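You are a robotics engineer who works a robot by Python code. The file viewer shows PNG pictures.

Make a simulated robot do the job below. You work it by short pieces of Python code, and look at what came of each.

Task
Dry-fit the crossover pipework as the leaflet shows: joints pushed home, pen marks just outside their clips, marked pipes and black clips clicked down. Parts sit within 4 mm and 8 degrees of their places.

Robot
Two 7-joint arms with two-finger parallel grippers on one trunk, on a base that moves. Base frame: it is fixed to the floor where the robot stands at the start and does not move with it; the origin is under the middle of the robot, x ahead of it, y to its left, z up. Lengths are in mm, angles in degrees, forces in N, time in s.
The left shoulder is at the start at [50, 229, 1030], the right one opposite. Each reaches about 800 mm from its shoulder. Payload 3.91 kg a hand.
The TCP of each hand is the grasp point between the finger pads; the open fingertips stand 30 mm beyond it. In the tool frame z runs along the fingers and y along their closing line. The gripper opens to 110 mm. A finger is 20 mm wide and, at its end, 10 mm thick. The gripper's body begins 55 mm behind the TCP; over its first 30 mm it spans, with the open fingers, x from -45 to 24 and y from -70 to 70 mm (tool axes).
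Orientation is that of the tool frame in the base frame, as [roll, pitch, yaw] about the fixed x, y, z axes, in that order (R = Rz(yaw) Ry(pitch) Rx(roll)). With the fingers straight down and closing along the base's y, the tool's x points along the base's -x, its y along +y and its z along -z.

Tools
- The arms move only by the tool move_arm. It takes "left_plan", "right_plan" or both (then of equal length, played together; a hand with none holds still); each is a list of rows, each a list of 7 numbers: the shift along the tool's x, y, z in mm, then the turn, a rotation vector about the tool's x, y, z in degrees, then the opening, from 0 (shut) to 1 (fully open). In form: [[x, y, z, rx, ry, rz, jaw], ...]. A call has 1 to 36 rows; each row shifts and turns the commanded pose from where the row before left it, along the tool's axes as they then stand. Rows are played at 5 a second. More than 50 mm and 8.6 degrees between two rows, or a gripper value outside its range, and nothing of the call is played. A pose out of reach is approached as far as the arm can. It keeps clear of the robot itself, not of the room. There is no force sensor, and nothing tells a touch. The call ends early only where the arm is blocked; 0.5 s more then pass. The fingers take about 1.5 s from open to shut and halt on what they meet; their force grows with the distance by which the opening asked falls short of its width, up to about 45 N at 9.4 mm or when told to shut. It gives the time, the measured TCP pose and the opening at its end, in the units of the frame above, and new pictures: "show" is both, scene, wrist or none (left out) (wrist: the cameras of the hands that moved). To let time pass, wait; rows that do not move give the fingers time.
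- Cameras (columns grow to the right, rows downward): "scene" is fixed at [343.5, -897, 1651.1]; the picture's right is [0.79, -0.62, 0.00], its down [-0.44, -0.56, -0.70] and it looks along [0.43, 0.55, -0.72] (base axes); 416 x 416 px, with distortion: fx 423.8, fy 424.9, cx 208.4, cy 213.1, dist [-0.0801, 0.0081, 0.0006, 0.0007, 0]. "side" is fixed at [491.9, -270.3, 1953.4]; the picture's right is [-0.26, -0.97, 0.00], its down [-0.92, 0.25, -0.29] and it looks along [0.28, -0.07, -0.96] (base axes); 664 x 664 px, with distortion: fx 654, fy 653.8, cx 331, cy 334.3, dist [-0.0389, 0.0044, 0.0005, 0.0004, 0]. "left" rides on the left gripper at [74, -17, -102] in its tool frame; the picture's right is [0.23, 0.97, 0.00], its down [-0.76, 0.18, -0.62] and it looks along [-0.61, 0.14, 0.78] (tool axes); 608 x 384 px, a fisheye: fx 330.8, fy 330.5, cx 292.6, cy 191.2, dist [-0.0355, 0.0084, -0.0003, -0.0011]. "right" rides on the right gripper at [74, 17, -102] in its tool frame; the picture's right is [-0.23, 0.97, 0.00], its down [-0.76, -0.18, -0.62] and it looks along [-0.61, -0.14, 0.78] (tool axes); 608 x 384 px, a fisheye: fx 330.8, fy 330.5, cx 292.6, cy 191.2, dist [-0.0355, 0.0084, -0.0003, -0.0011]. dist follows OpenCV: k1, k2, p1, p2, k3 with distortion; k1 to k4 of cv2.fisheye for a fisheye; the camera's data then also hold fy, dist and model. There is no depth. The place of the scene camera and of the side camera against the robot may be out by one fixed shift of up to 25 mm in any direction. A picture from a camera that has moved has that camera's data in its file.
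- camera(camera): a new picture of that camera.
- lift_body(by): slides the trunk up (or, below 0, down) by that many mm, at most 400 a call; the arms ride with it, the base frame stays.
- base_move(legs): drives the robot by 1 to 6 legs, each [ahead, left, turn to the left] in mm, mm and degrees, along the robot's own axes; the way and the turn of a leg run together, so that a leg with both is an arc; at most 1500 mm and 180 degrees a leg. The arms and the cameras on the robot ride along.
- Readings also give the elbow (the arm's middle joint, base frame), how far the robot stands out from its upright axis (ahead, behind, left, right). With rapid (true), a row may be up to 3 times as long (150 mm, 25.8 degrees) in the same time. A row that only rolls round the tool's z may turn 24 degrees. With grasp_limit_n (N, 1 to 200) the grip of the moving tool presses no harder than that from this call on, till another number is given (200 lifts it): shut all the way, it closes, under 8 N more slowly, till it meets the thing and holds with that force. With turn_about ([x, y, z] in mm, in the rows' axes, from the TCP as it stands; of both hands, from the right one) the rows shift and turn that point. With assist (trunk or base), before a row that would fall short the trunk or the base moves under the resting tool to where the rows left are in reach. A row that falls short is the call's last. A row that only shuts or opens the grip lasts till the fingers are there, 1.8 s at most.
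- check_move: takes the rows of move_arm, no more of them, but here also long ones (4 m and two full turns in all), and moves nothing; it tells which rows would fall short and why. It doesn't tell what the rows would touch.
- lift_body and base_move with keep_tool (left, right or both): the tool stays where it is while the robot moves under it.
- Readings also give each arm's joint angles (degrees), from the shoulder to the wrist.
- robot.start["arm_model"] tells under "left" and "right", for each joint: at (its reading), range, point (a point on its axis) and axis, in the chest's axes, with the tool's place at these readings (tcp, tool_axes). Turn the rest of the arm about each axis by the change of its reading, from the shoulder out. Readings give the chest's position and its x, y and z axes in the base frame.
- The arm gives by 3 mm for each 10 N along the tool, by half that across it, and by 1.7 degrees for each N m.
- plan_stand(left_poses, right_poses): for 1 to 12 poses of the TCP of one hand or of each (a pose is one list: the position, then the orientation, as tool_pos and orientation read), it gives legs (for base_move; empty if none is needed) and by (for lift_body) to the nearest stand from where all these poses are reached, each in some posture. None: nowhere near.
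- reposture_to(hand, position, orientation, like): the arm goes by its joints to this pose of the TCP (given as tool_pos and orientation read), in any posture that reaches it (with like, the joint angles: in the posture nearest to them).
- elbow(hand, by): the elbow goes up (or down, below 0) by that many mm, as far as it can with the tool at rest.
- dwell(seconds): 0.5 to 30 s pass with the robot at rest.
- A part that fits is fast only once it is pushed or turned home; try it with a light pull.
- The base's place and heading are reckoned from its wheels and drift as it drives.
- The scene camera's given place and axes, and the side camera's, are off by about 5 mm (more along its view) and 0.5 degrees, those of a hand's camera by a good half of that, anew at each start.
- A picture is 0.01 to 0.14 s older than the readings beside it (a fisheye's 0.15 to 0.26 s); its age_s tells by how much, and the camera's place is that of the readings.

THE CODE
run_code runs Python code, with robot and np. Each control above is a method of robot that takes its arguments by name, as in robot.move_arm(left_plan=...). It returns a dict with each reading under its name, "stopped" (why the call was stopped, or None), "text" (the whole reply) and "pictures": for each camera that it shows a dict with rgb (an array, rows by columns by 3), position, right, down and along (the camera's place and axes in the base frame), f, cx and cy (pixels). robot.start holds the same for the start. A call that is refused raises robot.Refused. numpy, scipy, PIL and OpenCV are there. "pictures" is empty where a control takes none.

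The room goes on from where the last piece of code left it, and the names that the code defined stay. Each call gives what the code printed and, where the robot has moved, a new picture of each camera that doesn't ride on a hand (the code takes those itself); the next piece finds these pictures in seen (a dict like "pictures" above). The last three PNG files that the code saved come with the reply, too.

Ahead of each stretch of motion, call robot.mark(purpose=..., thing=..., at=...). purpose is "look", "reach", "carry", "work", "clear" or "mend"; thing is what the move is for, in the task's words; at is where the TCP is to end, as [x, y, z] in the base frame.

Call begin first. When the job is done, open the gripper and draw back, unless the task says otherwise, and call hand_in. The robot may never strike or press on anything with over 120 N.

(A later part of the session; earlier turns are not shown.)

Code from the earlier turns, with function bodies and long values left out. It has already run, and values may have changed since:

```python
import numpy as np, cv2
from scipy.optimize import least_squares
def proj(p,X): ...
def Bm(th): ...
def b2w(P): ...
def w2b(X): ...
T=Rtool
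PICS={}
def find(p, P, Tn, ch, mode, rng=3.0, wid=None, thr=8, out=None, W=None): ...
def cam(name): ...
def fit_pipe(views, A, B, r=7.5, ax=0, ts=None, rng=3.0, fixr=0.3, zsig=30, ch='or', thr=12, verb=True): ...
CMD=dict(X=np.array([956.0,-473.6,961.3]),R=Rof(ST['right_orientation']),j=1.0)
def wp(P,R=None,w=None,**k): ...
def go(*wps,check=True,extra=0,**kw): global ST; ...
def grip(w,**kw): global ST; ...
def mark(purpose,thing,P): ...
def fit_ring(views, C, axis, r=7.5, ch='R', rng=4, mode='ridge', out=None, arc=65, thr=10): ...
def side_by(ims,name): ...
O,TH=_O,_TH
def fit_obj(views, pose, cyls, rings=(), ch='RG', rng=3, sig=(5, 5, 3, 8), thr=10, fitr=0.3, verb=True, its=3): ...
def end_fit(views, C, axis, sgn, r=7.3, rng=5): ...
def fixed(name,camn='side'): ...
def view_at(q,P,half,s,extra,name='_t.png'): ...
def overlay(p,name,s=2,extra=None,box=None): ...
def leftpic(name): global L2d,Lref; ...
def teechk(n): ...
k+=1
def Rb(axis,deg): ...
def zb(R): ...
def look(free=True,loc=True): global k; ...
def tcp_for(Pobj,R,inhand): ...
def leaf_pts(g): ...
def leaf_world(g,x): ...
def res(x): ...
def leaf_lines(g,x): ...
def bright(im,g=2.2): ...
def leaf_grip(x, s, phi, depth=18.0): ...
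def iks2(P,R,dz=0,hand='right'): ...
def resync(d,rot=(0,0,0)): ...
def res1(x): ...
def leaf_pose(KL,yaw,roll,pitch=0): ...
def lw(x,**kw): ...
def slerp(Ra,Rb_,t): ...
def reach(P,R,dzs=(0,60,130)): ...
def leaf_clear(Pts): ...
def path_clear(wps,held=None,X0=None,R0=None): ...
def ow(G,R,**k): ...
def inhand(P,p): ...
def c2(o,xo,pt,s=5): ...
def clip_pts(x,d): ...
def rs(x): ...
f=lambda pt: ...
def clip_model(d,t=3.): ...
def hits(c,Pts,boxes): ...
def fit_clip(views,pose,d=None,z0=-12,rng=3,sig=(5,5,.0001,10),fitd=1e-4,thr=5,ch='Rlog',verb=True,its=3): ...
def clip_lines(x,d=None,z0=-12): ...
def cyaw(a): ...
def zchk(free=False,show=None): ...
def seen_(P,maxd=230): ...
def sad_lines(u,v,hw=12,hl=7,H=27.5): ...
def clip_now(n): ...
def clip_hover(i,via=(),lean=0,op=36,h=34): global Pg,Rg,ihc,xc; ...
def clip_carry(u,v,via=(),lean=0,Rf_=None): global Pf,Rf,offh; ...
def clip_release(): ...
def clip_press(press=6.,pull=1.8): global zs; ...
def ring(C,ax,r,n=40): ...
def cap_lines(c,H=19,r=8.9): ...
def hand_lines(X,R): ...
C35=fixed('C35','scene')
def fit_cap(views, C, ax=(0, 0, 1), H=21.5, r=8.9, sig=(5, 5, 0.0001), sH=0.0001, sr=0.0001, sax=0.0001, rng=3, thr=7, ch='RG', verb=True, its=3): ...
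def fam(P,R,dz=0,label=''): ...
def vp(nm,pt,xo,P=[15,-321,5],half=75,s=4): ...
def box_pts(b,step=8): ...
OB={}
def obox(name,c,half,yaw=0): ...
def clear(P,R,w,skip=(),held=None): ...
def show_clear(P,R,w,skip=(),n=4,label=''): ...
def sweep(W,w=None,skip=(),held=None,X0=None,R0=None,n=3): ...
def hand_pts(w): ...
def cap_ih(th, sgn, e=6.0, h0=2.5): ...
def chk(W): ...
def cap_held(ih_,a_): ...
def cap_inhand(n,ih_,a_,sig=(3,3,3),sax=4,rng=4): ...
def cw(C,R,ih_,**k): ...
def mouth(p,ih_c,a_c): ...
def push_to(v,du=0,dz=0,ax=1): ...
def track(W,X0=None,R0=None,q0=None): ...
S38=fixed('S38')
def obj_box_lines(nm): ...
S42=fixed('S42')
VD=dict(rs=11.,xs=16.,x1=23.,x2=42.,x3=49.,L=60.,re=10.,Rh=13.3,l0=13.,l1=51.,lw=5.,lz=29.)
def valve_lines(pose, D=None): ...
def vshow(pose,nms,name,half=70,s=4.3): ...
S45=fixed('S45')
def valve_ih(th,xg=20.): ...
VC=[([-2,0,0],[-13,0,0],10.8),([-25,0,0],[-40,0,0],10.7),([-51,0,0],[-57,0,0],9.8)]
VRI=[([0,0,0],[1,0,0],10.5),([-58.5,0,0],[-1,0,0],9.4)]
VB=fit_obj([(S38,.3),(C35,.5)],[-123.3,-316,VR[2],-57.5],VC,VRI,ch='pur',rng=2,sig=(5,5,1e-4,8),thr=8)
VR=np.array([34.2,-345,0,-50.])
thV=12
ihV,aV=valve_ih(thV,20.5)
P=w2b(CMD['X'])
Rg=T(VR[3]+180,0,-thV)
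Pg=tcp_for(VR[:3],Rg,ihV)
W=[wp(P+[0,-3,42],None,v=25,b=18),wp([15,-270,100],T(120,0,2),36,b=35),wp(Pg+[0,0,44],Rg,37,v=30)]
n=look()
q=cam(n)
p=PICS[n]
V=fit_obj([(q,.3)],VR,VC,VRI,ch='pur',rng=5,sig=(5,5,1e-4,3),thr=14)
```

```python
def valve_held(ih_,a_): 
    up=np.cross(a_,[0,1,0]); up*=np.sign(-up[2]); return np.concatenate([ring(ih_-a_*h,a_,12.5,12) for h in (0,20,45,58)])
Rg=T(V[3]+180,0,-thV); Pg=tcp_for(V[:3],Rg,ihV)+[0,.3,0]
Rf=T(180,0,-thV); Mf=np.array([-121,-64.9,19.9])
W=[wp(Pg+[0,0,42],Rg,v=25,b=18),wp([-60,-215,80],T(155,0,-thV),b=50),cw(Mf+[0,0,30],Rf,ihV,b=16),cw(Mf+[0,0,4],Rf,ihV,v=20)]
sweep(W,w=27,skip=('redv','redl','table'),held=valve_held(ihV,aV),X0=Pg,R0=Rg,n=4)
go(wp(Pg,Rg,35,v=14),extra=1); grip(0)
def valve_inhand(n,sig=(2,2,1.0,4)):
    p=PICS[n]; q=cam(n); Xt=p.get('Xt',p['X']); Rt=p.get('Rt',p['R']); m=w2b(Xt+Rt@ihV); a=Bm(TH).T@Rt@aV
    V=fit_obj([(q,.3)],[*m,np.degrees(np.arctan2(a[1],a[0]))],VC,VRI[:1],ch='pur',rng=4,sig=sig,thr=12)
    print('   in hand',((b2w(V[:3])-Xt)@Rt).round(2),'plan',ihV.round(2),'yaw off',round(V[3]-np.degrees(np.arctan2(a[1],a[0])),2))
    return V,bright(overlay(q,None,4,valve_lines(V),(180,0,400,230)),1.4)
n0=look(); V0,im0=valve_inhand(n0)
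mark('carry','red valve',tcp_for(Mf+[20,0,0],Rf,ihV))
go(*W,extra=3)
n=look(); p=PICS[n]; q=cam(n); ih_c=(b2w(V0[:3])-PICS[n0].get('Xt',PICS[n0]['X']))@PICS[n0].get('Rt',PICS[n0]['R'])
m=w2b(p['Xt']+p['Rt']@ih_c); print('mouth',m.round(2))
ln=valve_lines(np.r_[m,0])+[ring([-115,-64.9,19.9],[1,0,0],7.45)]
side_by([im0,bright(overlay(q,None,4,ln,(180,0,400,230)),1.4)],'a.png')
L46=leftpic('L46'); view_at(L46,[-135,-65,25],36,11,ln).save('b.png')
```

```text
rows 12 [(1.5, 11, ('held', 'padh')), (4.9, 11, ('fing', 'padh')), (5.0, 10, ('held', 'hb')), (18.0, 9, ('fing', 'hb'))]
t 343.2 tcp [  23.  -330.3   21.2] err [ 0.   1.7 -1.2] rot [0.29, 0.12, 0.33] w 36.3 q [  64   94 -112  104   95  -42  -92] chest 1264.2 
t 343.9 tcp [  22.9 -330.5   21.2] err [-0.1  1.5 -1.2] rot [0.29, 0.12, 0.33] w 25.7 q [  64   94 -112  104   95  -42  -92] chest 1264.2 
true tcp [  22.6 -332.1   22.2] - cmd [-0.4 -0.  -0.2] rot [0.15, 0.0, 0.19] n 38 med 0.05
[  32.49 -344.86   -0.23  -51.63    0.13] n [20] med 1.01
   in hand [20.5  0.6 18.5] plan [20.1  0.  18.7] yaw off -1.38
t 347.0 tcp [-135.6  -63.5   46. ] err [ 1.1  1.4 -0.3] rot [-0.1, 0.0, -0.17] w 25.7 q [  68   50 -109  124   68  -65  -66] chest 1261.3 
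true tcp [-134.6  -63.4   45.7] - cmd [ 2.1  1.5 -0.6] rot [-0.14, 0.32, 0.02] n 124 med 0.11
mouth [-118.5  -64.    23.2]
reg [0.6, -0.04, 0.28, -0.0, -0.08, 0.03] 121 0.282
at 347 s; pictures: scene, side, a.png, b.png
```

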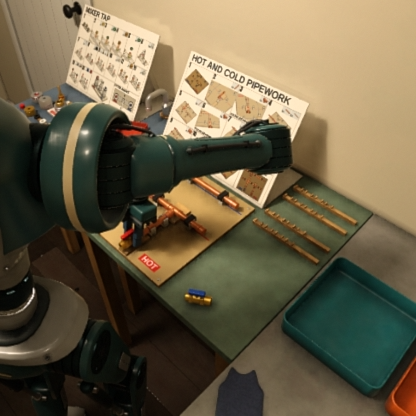

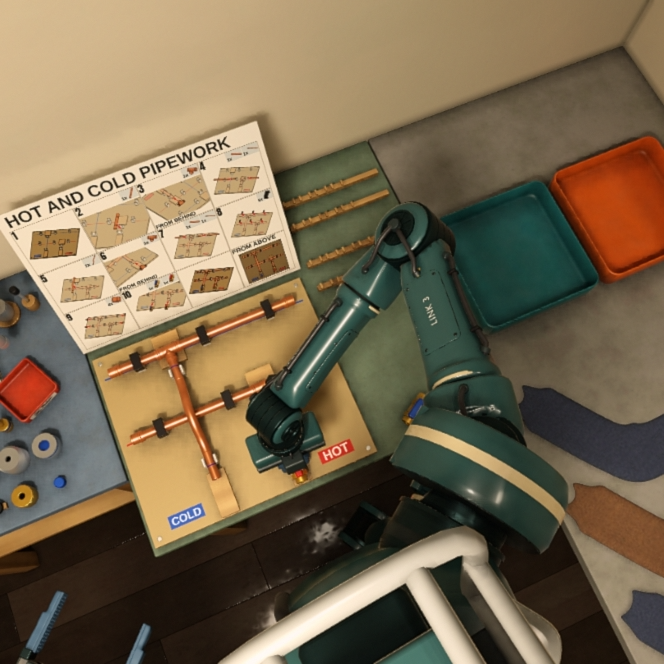

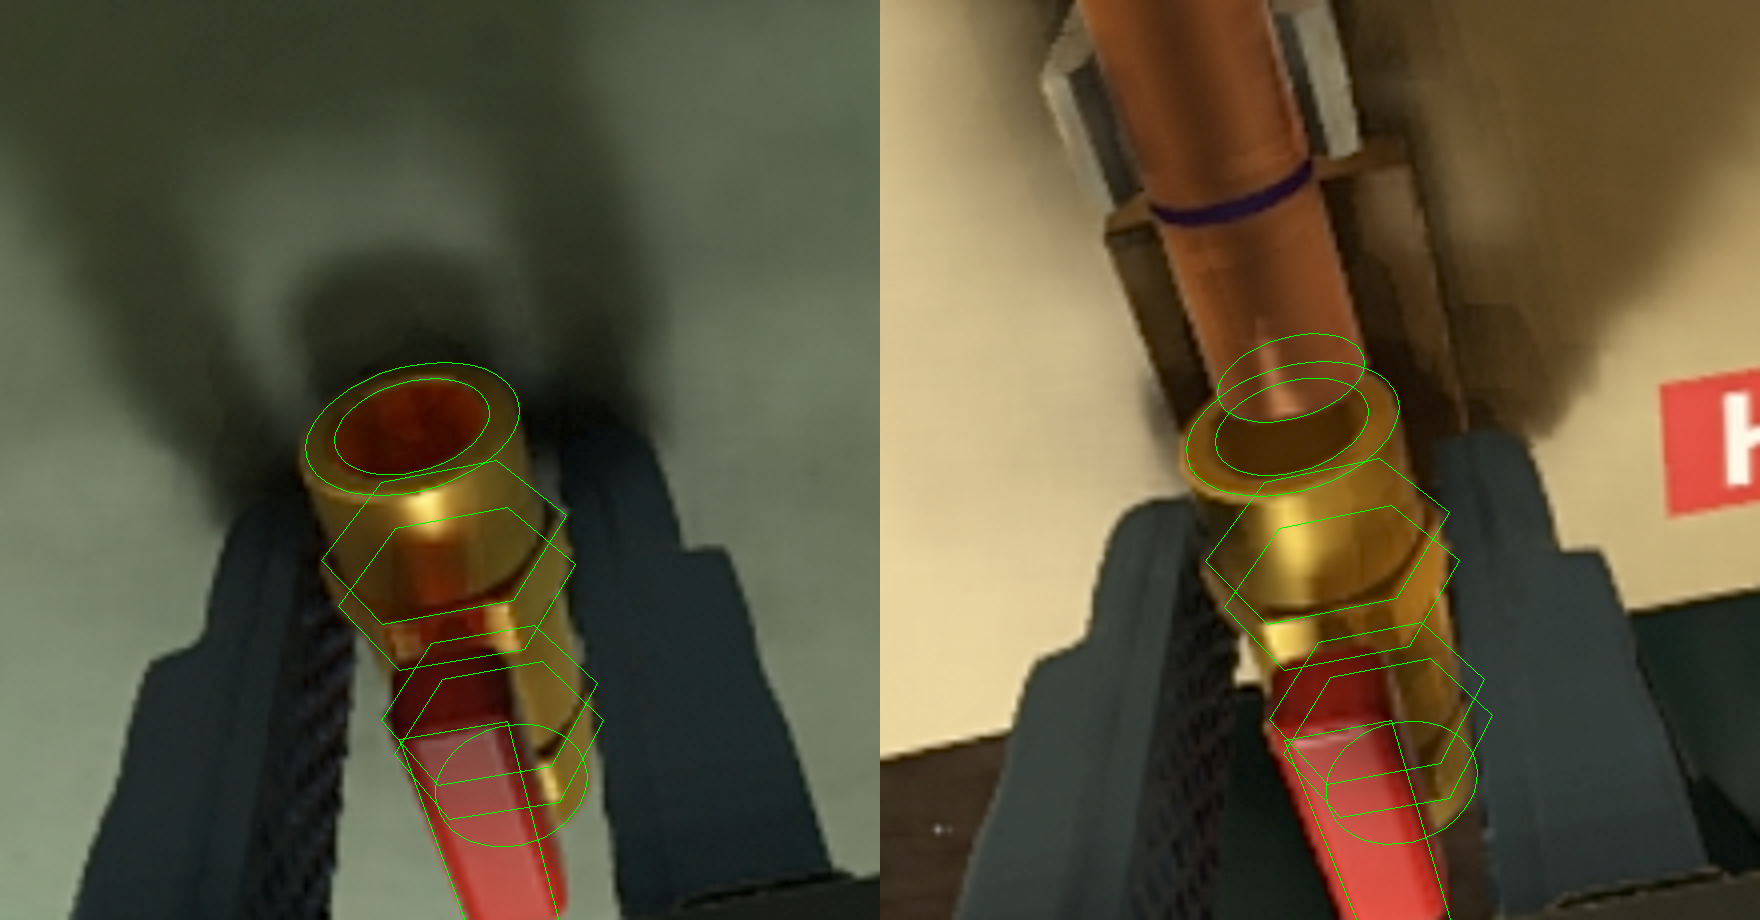

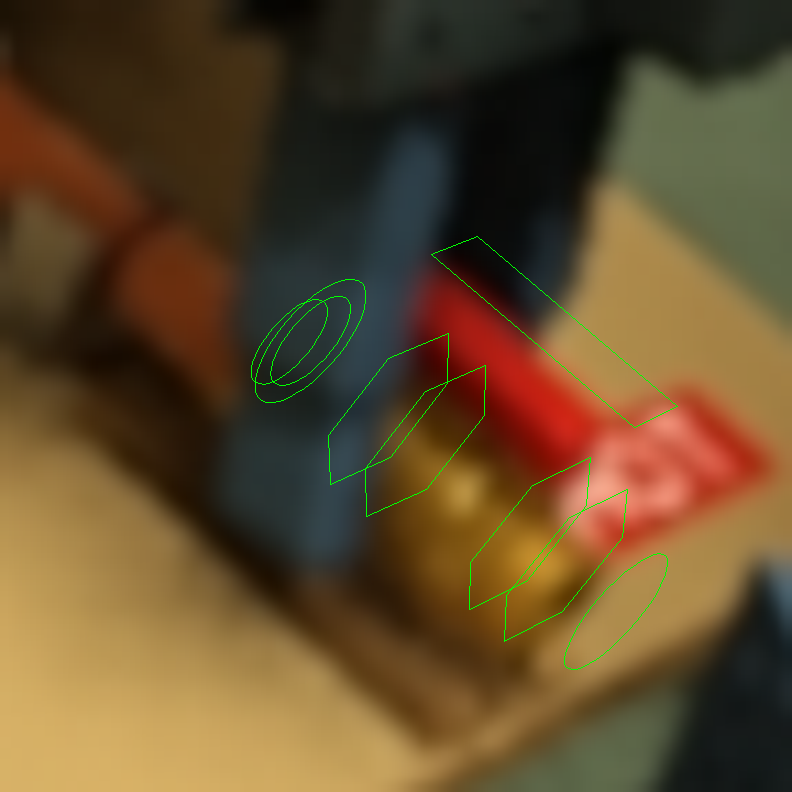

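```python
ihm=ih_c.copy()
mc=w2b(CMD['X']+CMD['R']@ihm)+[0,-.9,-3.4]; print(mc)
mark('work','red valve, pushed home',tcp_for(mc+[20,0,0],Rf,ihm))
go(cw(mc+[.3,0,0],Rf,ihm,v=3,b=.6),cw(mc+[9,0,0],Rf,ihm,v=3),extra=3)
n=look(free=False); p=PICS[n]; m=w2b(p['Xt']+p['Rt']@ihm); print('mouth',m.round(2),'vs cmd',(m-mc-[9,0,0]).round(2))
bright(overlay(cam(n),None,4,[],(180,0,400,230)),1.4).save('a.png')
```

```text
[-120.5  -66.4   20.5]
t 348.7 tcp [-125.5  -65.1   42.2] err [ 2.2  0.7 -0.7] rot [-0.1, 0.0, -0.17] w 25.7 q [  68   50 -109  122   69  -64  -68] chest 1261.3 
true tcp [-125.8  -64.7   42.4] - cmd [ 2.   1.1 -0.5] rot [-0.17, 0.37, -0.05] n 123 med 0.11
mouth [-109.7  -65.4   19.9] vs cmd [ 1.8  1.  -0.7]
at 349 s; pictures: scene, side, a.png
```

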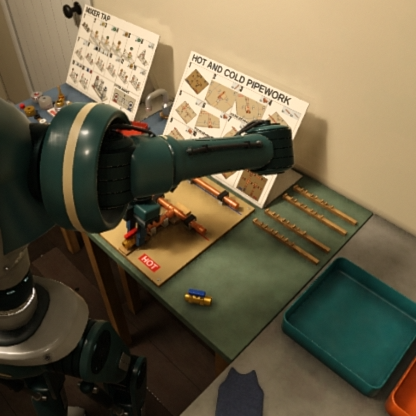

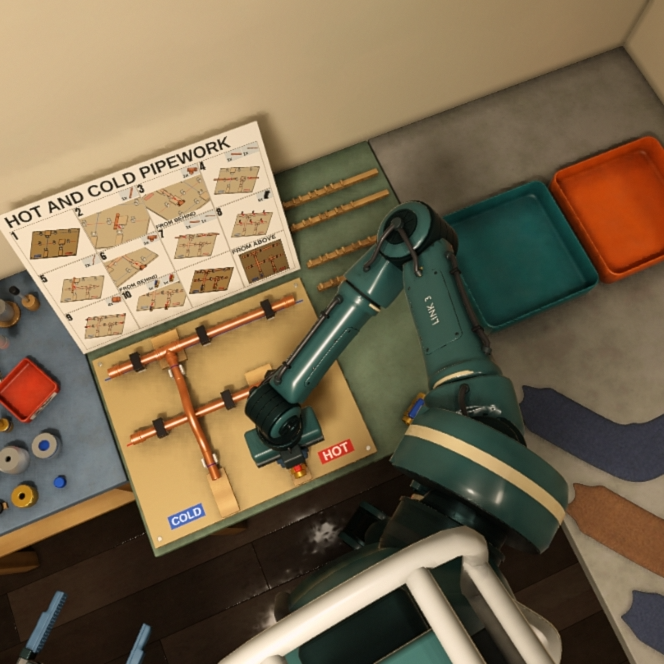

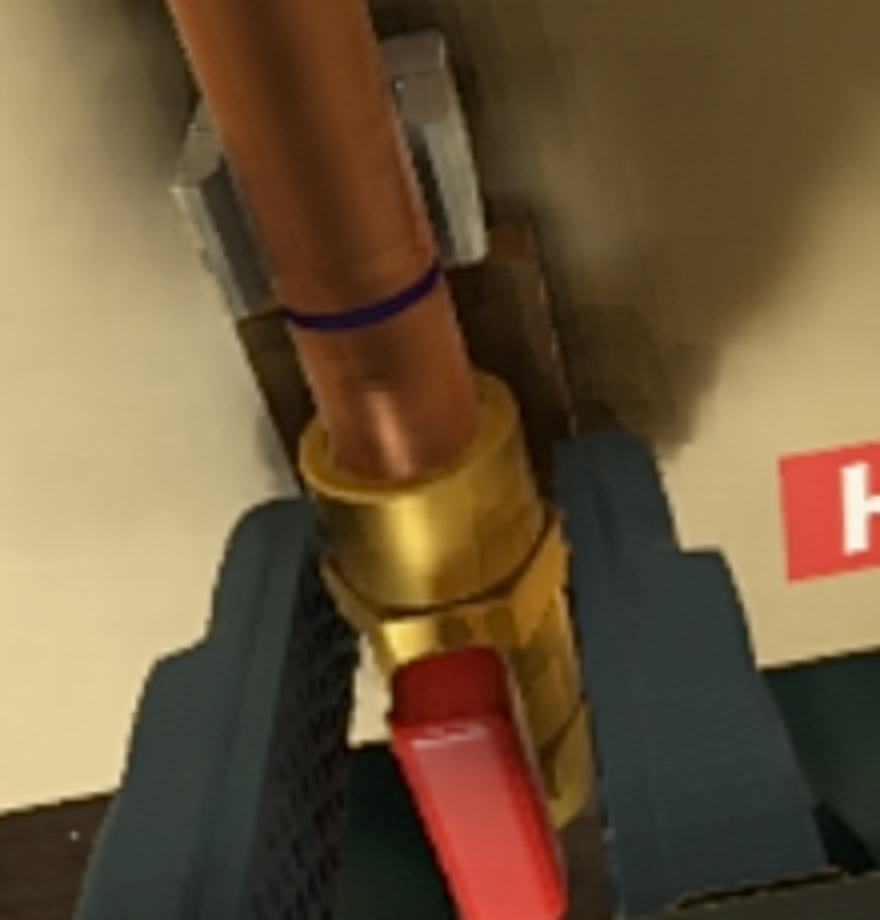

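```python
m,n=push_to(-101.0,ax=0)
p=PICS[n]; q=dict(cam(n)); q.pop('mask'); print('mark',-94.5+fit_ring([q],[-94.5,-64.7,19.9],[1,0,0]))
q0=dict(cam('R%d'%(k-2))); q0.pop('mask'); print('mark before',-94.5+fit_ring([q0],[-94.5,-64.7,19.9],[1,0,0]))
bright(overlay(cam(n),None,4,[],(180,0,400,230)),1.4).save('a.png')
```

```text
t 349.8 tcp [-118.4  -65.4   42. ] err [-1.2  0.4 -0.9] rot [-0.1, 0.1, -0.07] w 25.7 q [  68   51 -109  121   70  -64  -71] chest 1261.3 
true tcp [-117.   -64.9   41.9] - cmd [ 0.3  0.9 -1. ] rot [-0.13, 0.34, -0.01] n 117 med 0.09
   mouth [-100.9  -65.5   19.4] lag 0.12
mark [nan]
mark before [nan]
at 350 s; pictures: scene, side, a.png
```

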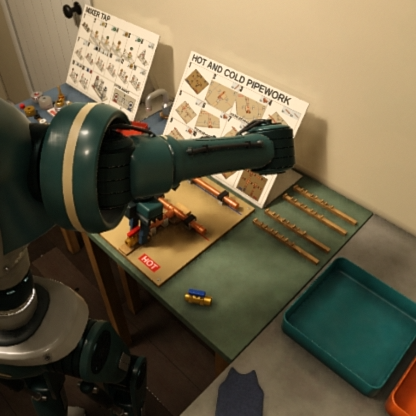

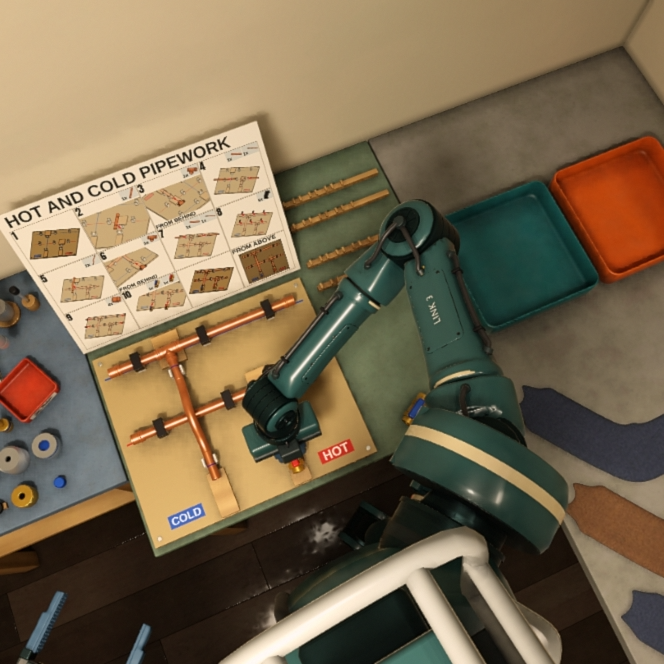

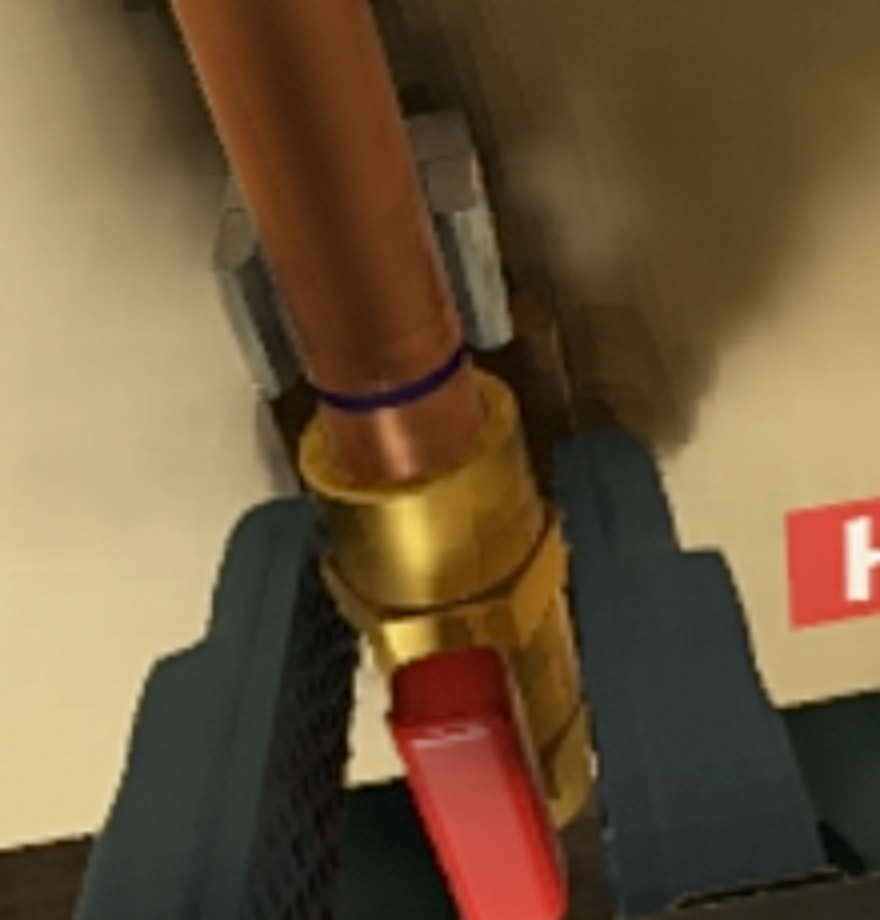

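```python
m,n=push_to(-99.5,ax=0,dz=.3)
for nm in ('R%d'%(k-3),n):
    q=dict(cam(nm)); q.pop('mask'); print('mark',-91.5+fit_ring([q],[-91.5,-64.7,19.9],[1,0,0]))
```

```text
t 350.5 tcp [-118.3  -65.4   42.1] err [-2.5  0.4 -1.1] rot [-0.0, 0.4, 0.01] w 25.7 q [  68   51 -109  121   71  -64  -71] chest 1261.3 
true tcp [-116.8  -64.7   42.2] - cmd [-1.1  1.1 -1.1] rot [-0.2, 0.61, 0.03] n 120 med 0.1
   mouth [-100.8  -65.4   19.6] lag -1.34
mark [-91.9]
mark [-92.]
at 351 s; pictures: scene, side
```

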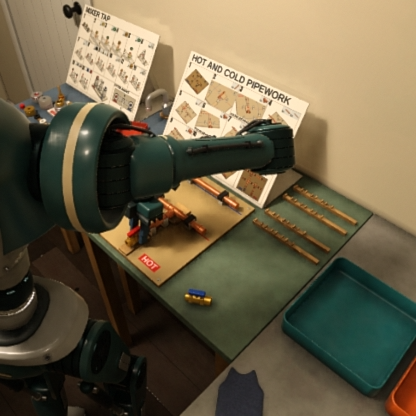

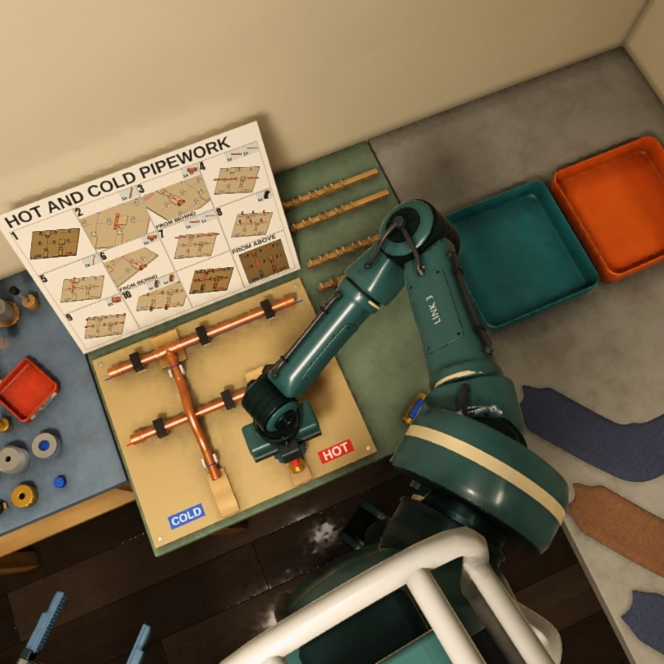

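```python
M_=mc+[0,0,.2]; M_[0]=-102.0
go(cw(M_,Rf,ihm,v=4)); mark('clear','red valve',w2b(CMD['X'])+[0,0,45]); grip(37)
obox('redv',[-130,-64.8,20],[29.5,13.3,11.7],0); obox('redl',[-133,-64.8,34],[18.5,5,14.5],0); OB['padh']=(np.array([-139,-64.7,4.]),np.array([38,16,4.2]),np.eye(3)); OB['padc']=(np.array([-139,64.7,4.]),np.array([38,16,4.2]),np.eye(3))
VB=np.array([-124.1,-316.1,0,-59.]); thV=24; ihV,aV=valve_ih(thV,20.5)
P=w2b(CMD['X']); Rg=T(VB[3]+180,0,-thV); Pg=tcp_for(VB[:3],Rg,ihV)
W=[wp(P+[6,0,52],None,v=25,b=14),wp([-98,-190,88],T(152,0,-28),b=45),wp(Pg+[0,0,44],Rg,37,v=30)]
sweep(W,n=4)
mark('reach','blue valve',Pg)
go(*W,extra=3)
n=look(); q=cam(n); p=PICS[n]
if 'Xt' not in p: p['Xt'],p['Rt']=p['X'],p['R']
V=fit_obj([(q,.3)],VB,VC,VRI,ch='pur',rng=5,sig=(5,5,1e-4,3),thr=14)
bright(overlay(q,None,4,valve_lines(V),(170,0,420,240)),1.4).save('a.png')
```

```text
t 350.9 tcp [-118.4  -65.4   42.1] err [-0.2  0.4 -1. ] rot [0.0, 0.3, -0.09] w 25.7 q [  68   51 -109  121   70  -64  -71] chest 1261.3 
t 351.6 tcp [-118.2  -65.2   42.3] err [-0.   0.6 -0.8] rot [0.0, 0.3, -0.19] w 37.5 q [  68   51 -109  121   70  -64  -70] chest 1261.4 
rows 12 [(4.2, 0, ('fing', 'redv')), (9.4, 0, ('fing', 'hb')), (10.2, 9, ('fing', 'bluel')), (12.3, 0, ('fing', 'padh'))]
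t 354.7 tcp [-130.7 -305.9   65.1] err [-1.2  1.2 -1.3] rot [0.14, -0.23, 0.19] w 37.5 q [  59  112 -119  130   91  -31  -84] chest 1263.0 
true tcp [-130.7 -306.3   66. ] - cmd [-1.2  0.8 -0.5] rot [-0.1, -0.29, 0.01] n 74 med 0.16
[-124.98 -314.99   -0.    -59.85    0.34] n [44] med 0.65
at 355 s; pictures: scene, side, a.png
```

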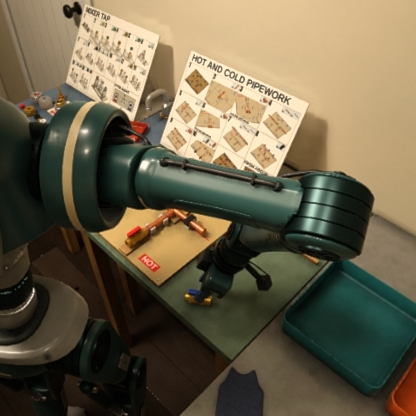

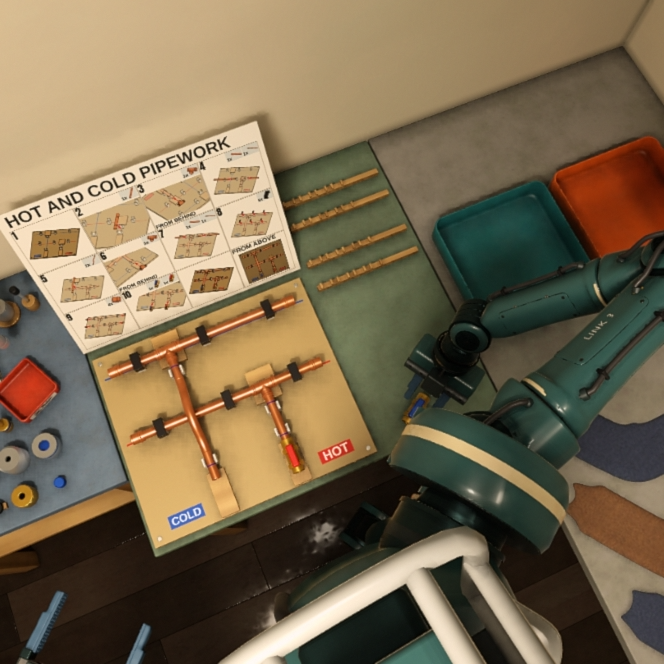

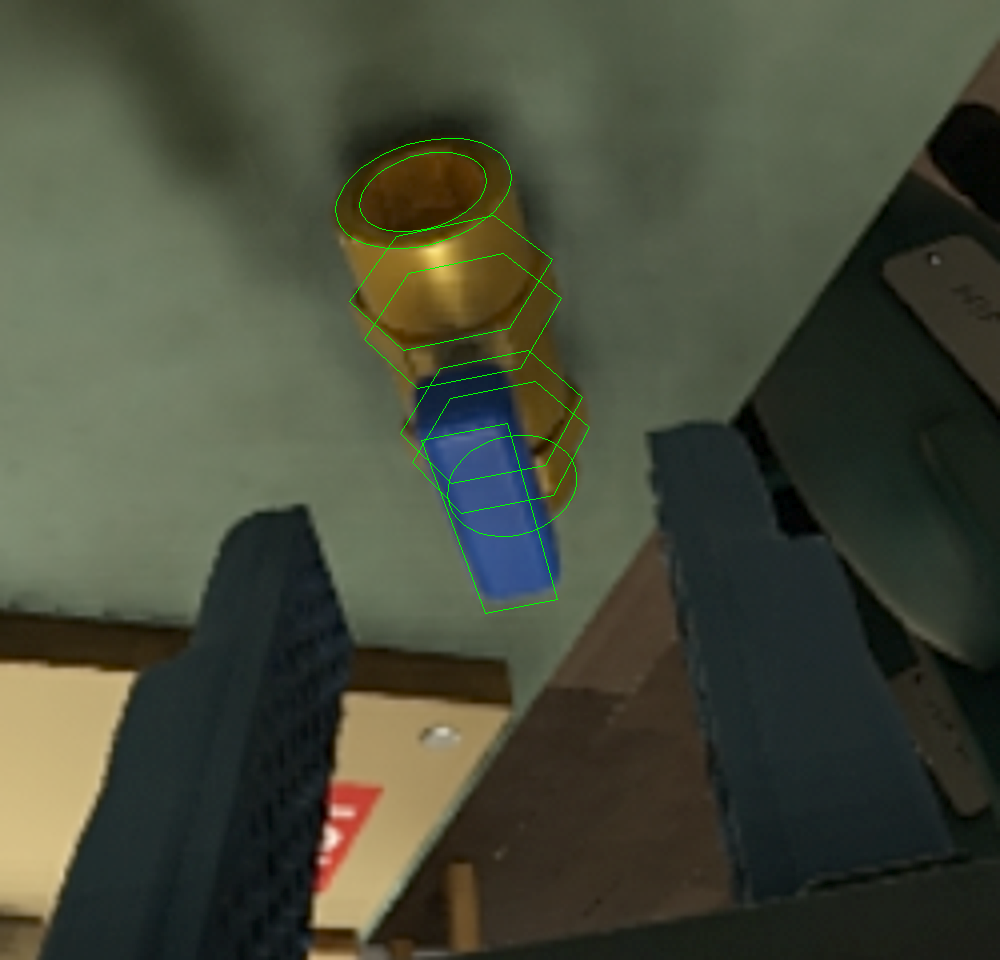

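```python
Rg=T(V[3]+180,0,-thV); Pg=tcp_for(V[:3],Rg,ihV)+[.7,-.5,.4]
Rf=T(180,0,-thV); Mf=np.array([-122,64.3,19.9])
W=[wp(Pg+[2,0,44],Rg,v=25,b=18),wp([-105,-170,98],T(152,0,-thV),b=40),wp([-128,0,102],T(178,0,-thV),b=25),cw(Mf+[0,0,40],Rf,ihV,b=20),cw(Mf+[0,0,4],Rf,ihV,v=20)]
sweep(W,w=27,skip=('bluev','bluel','table'),held=valve_held(ihV,aV),X0=Pg,R0=Rg,n=6)
go(wp(Pg,Rg,35,v=14),extra=1); grip(0)
n0=look(); V0,im0=valve_inhand(n0)
mark('carry','blue valve',tcp_for(Mf+[21,0,0],Rf,ihV))
go(*W,extra=3)
n=look(); p=PICS[n]; q=cam(n); ih_c=(b2w(V0[:3])-PICS[n0].get('Xt',PICS[n0]['X']))@PICS[n0].get('Rt',PICS[n0]['R'])
m=w2b(p['Xt']+p['Rt']@ih_c); print('mouth',m.round(2))
qq=dict(q); qq.pop('mask'); a_,b_=fit_pipe([(qq,.3)],[-110,64.7,19.9],[-96,64.7,19.9],ax=0,ch='RG',zsig=1e-4,ts=np.linspace(0,1,10))
ln=valve_lines(np.r_[m,0])+[ring([-114.5,64.7,19.9],[1,0,0],7.45)]
side_by([im0,bright(overlay(q,None,7,ln[:2]+ln[-1:],(230,50,360,180)),1.6)],'a.png')
```

```text
rows 14 [(3.3, 13, ('held', 'padc')), (6.0, 12, ('held', 'cb')), (6.7, 13, ('fing', 'padc')), (18.5, 8, ('held', 'redl')), (20.0, 7, ('fing', 'redl')), (26.1, 11, ('fing', 'cb'))]
t 355.9 tcp [-129.1 -306.7   21.4] err [ 0.4 -0.3 -1.4] rot [0.18, -0.11, 0.28] w 35.8 q [  58  102 -125  124   89  -22  -82] chest 1263.0 
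t 356.7 tcp [-129.4 -306.7   21.3] err [ 0.2 -0.3 -1.5] rot [0.22, -0.19, -0.26] w 25.5 q [  58  102 -125  124   89  -21  -81] chest 1262.9 
true tcp [-128.8 -305.9   22.1] - cmd [ 0.7  0.5 -0.7] rot [-0.14, -0.05, -0.04] n 41 med 0.16
[-123.19 -313.32    0.96  -53.91    0.93] n [19] med 1.22
   in hand [17.  -1.2 15.6] plan [18.7  0.  16.3] yaw off 5.99
t 360.5 tcp [-133.2   65.4   46. ] err [-0.7  1.1 -0.3] rot [0.27, 0.1, 0.09] w 25.5 q [  67   29 -100   96   92  -66  -81] chest 1265.9 
true tcp [-130.4   66.5   46. ] - cmd [ 2.1  2.2 -0.4] rot [0.15, 0.26, 0.13] n 88 med 0.08
mouth [-121.3   67.8   24.7]
[-110.     64.96   19.9 ] [-96.    64.94  19.9 ] r 7.45 n [20] med 0.32
at 361 s; pictures: scene, side, a.png
```

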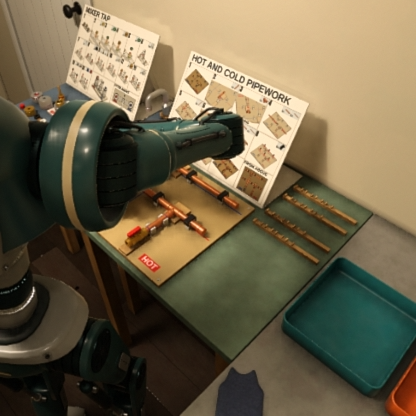

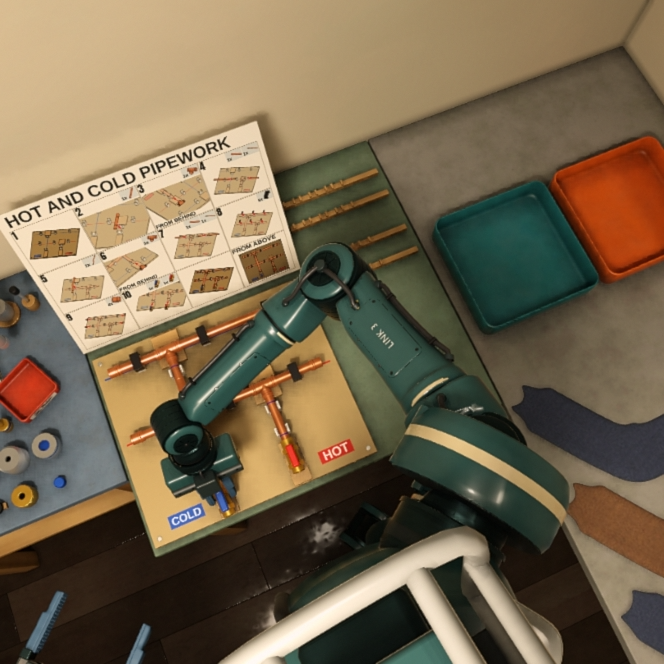

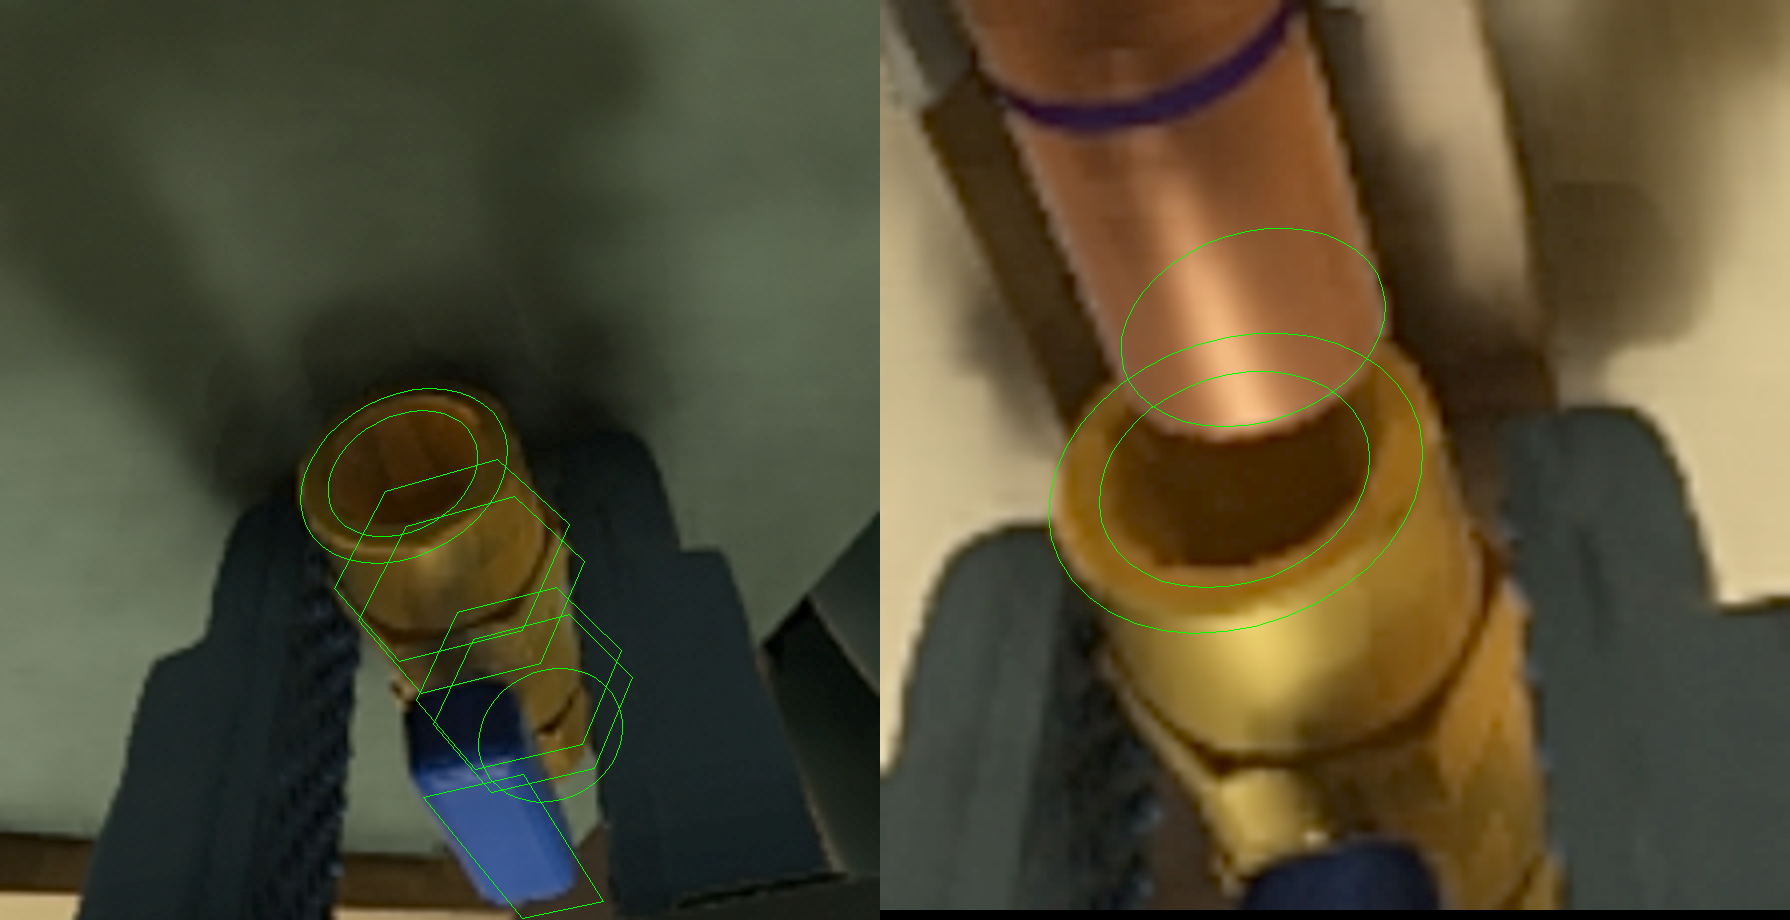

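```python
p0=PICS[n0]; ih_c=(b2w(V[:3])-p0['Xt'])@p0['Rt']; print(ih_c, ihV)
m=w2b(p['Xt']+p['Rt']@ih_c); print('mouth',m.round(2))
# bore edge (dark inside, brass outside), upper half
def bore(q,m,r=7.9):
    an=np.radians(np.linspace(-80,80,17)); x=np.zeros(2)
    for it in range(3):
        rad=np.c_[np.zeros(17),np.sin(an),np.cos(an)]; Tn=np.c_[np.zeros(17),np.cos(an),-np.sin(an)]
        i,uv,nn=find(q,b2w(m+[x[0],x[1],0]+r*rad),Tn@Bm(TH).T,'R','edge',3,thr=6,out=-rad@Bm(TH).T)
        x=least_squares(lambda x:((proj(q,b2w(m+[x[0],x[1],0]+r*rad[i]))-uv)*nn).sum(1)/.3,x,loss='soft_l1').x
    return m+[x[0],x[1],0],len(i)
m2,nn=bore(qq,m); print(m2.round(2),nn)
ln=valve_lines(np.r_[m2,0])+[ring([-114.8,64.95,19.9],[1,0,0],7.45)]
side_by([bright(overlay(q,None,4,ln,(180,0,400,230)),1.4),bright(overlay(q,None,7,ln[:2]+ln[-1:],(230,50,360,180)),1.6)],'a.png')
```

```text
[17.9  1.2 16.3] [18.7  0.  16.3]
mouth [-120.8   65.4   23.8]
[-121.    67.2   23.8] 17
at 361 s; pictures: a.png
```

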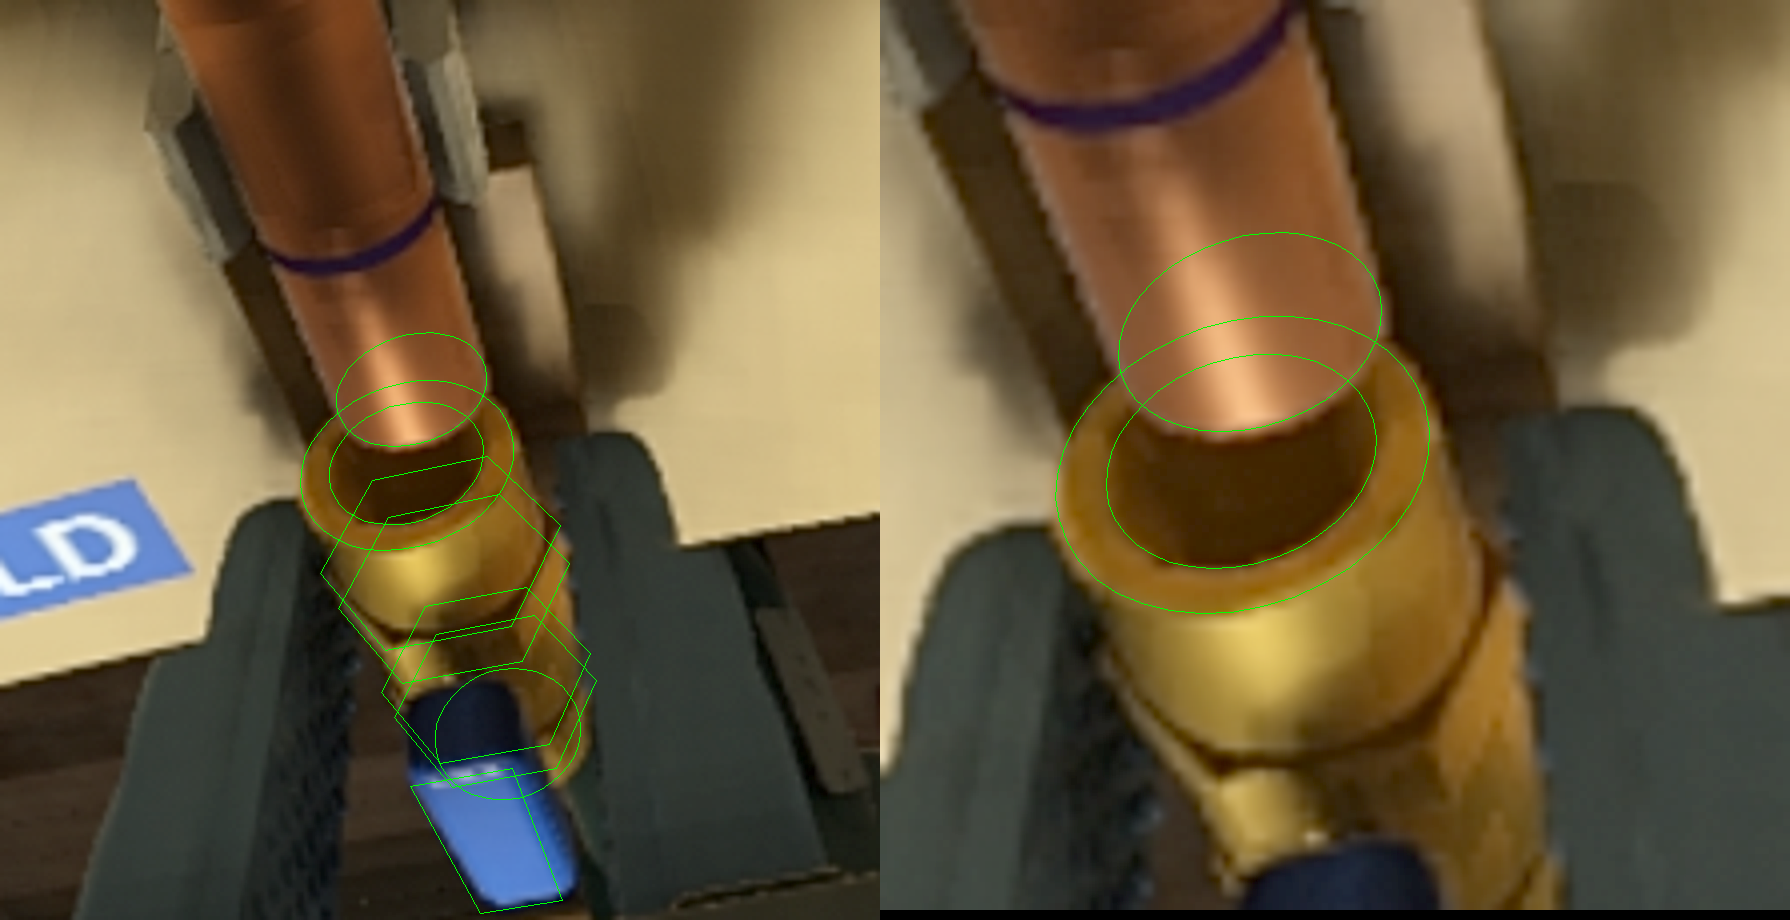

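```python
ihm=(b2w(m2)-p['Xt'])@p['Rt']; print(ihm)
mc=w2b(CMD['X']+CMD['R']@ihm)+[0,-2.2,-3.9]; Rf=T(178.7,0,-thV); print(mc)
mark('work','blue valve, pushed home',tcp_for(mc+[21,0,0],Rf,ihm))
go(cw(mc+[1.5,0,0],Rf,ihm,v=4,b=.8),cw(mc+[11.5,0,0],Rf,ihm,v=3),extra=2)
n=look(free=False); p=PICS[n]; m=w2b(p['Xt']+p['Rt']@ihm); lag=(m-mc-[11.5,0,0]); print('mouth',m.round(2),'vs cmd',lag.round(2))
if lag[0]>.3: m,n=push_to(-99.8,ax=0)
for nm in ('R%d'%(k-3),n):
    q=dict(cam(nm)); q.pop('mask'); print('mark',-91.5+fit_ring([q],[-91.5,64.9,19.9],[1,0,0]))
bright(overlay(cam(n),None,4,[],(180,0,400,230)),1.4).save('a.png')
```

```text
[17.7 -0.6 16.4]
[-123.    62.7   20.3]
t 362.0 tcp [-119.6   63.5   42.8] err [1.4 1.2 0.4] rot [0.28, 0.09, -0.01] w 25.5 q [  67   30 -100   95   92  -66  -82] chest 1265.9 
true tcp [-119.    63.8   42.3] - cmd [ 2.   1.5 -0.2] rot [0.27, 0.22, 0.3] n 84 med 0.06
mouth [-109.6   64.4   20.1] vs cmd [ 1.9  1.7 -0.2]
t 363.3 tcp [-112.9   64.2   41.4] err [-3.6  1.9 -1. ] rot [0.1, 0.5, 0.27] w 25.5 q [  66   30 -100   93   93  -66  -84] chest 1264.1 
true tcp [-109.3   63.3   42.5] - cmd [0.1 1.  0. ] rot [0.21, 0.46, 0.26] n 81 med 0.07
   mouth [-99.9  63.8  20.2] lag -0.13
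mark [-91.4]
mark [-91.4]
at 363 s; pictures: scene, side, a.png
```

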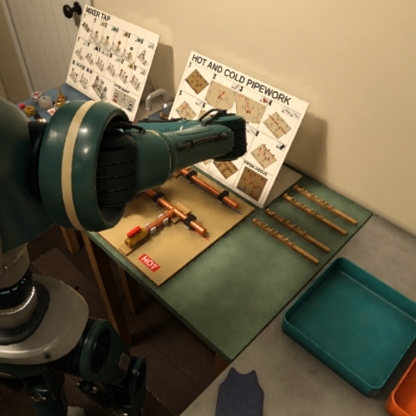

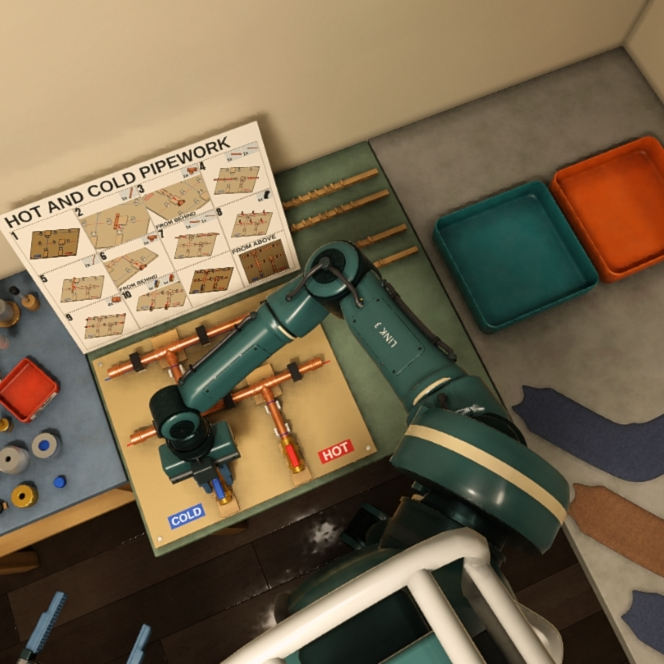

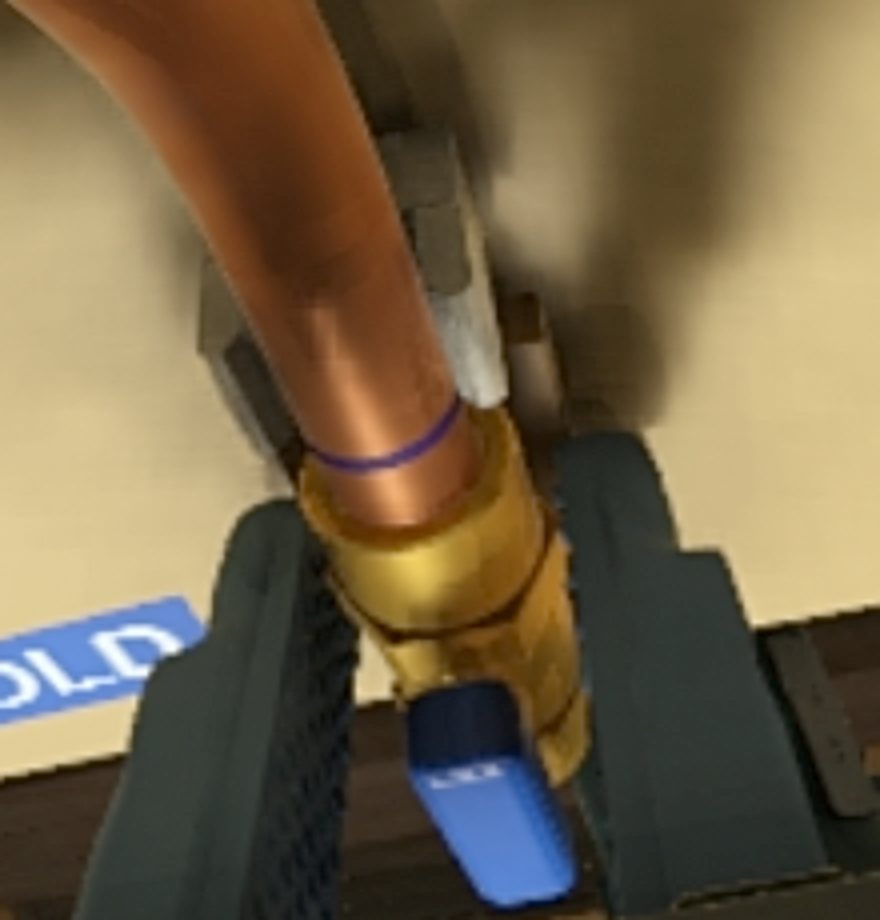

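```python
n=look(free=False); p=PICS[n]; print(w2b(p['Xt']+p['Rt']@ihm))
mark('work','blue valve',tcp_for([-98.5,mc[1],mc[2]],Rf,ihm))
m,n=push_to(-98.3,ax=0)
from PIL import Image
Image.fromarray(PICS[n]['rgb']).resize((1216,768),Image.LANCZOS).save('a.png')
```

```text
true tcp [-109.3   63.3   42.5] - cmd [ 0.  1. -0.] rot [0.21, 0.45, 0.26] n 81 med 0.07
[-99.9  63.8  20.2]
t 364.0 tcp [-112.8   64.2   41.3] err [-5.   1.9 -1.1] rot [0.29, 0.59, 0.19] w 25.5 q [  66   30 -100   93   93  -66  -85] chest 1264.1 
true tcp [-109.5   63.4   42.3] - cmd [-1.7  1.1 -0.2] rot [0.25, 0.59, 0.29] n 81 med 0.07
   mouth [-100.2   64.    20.1] lag -1.93
at 364 s; pictures: scene, side, a.png
```

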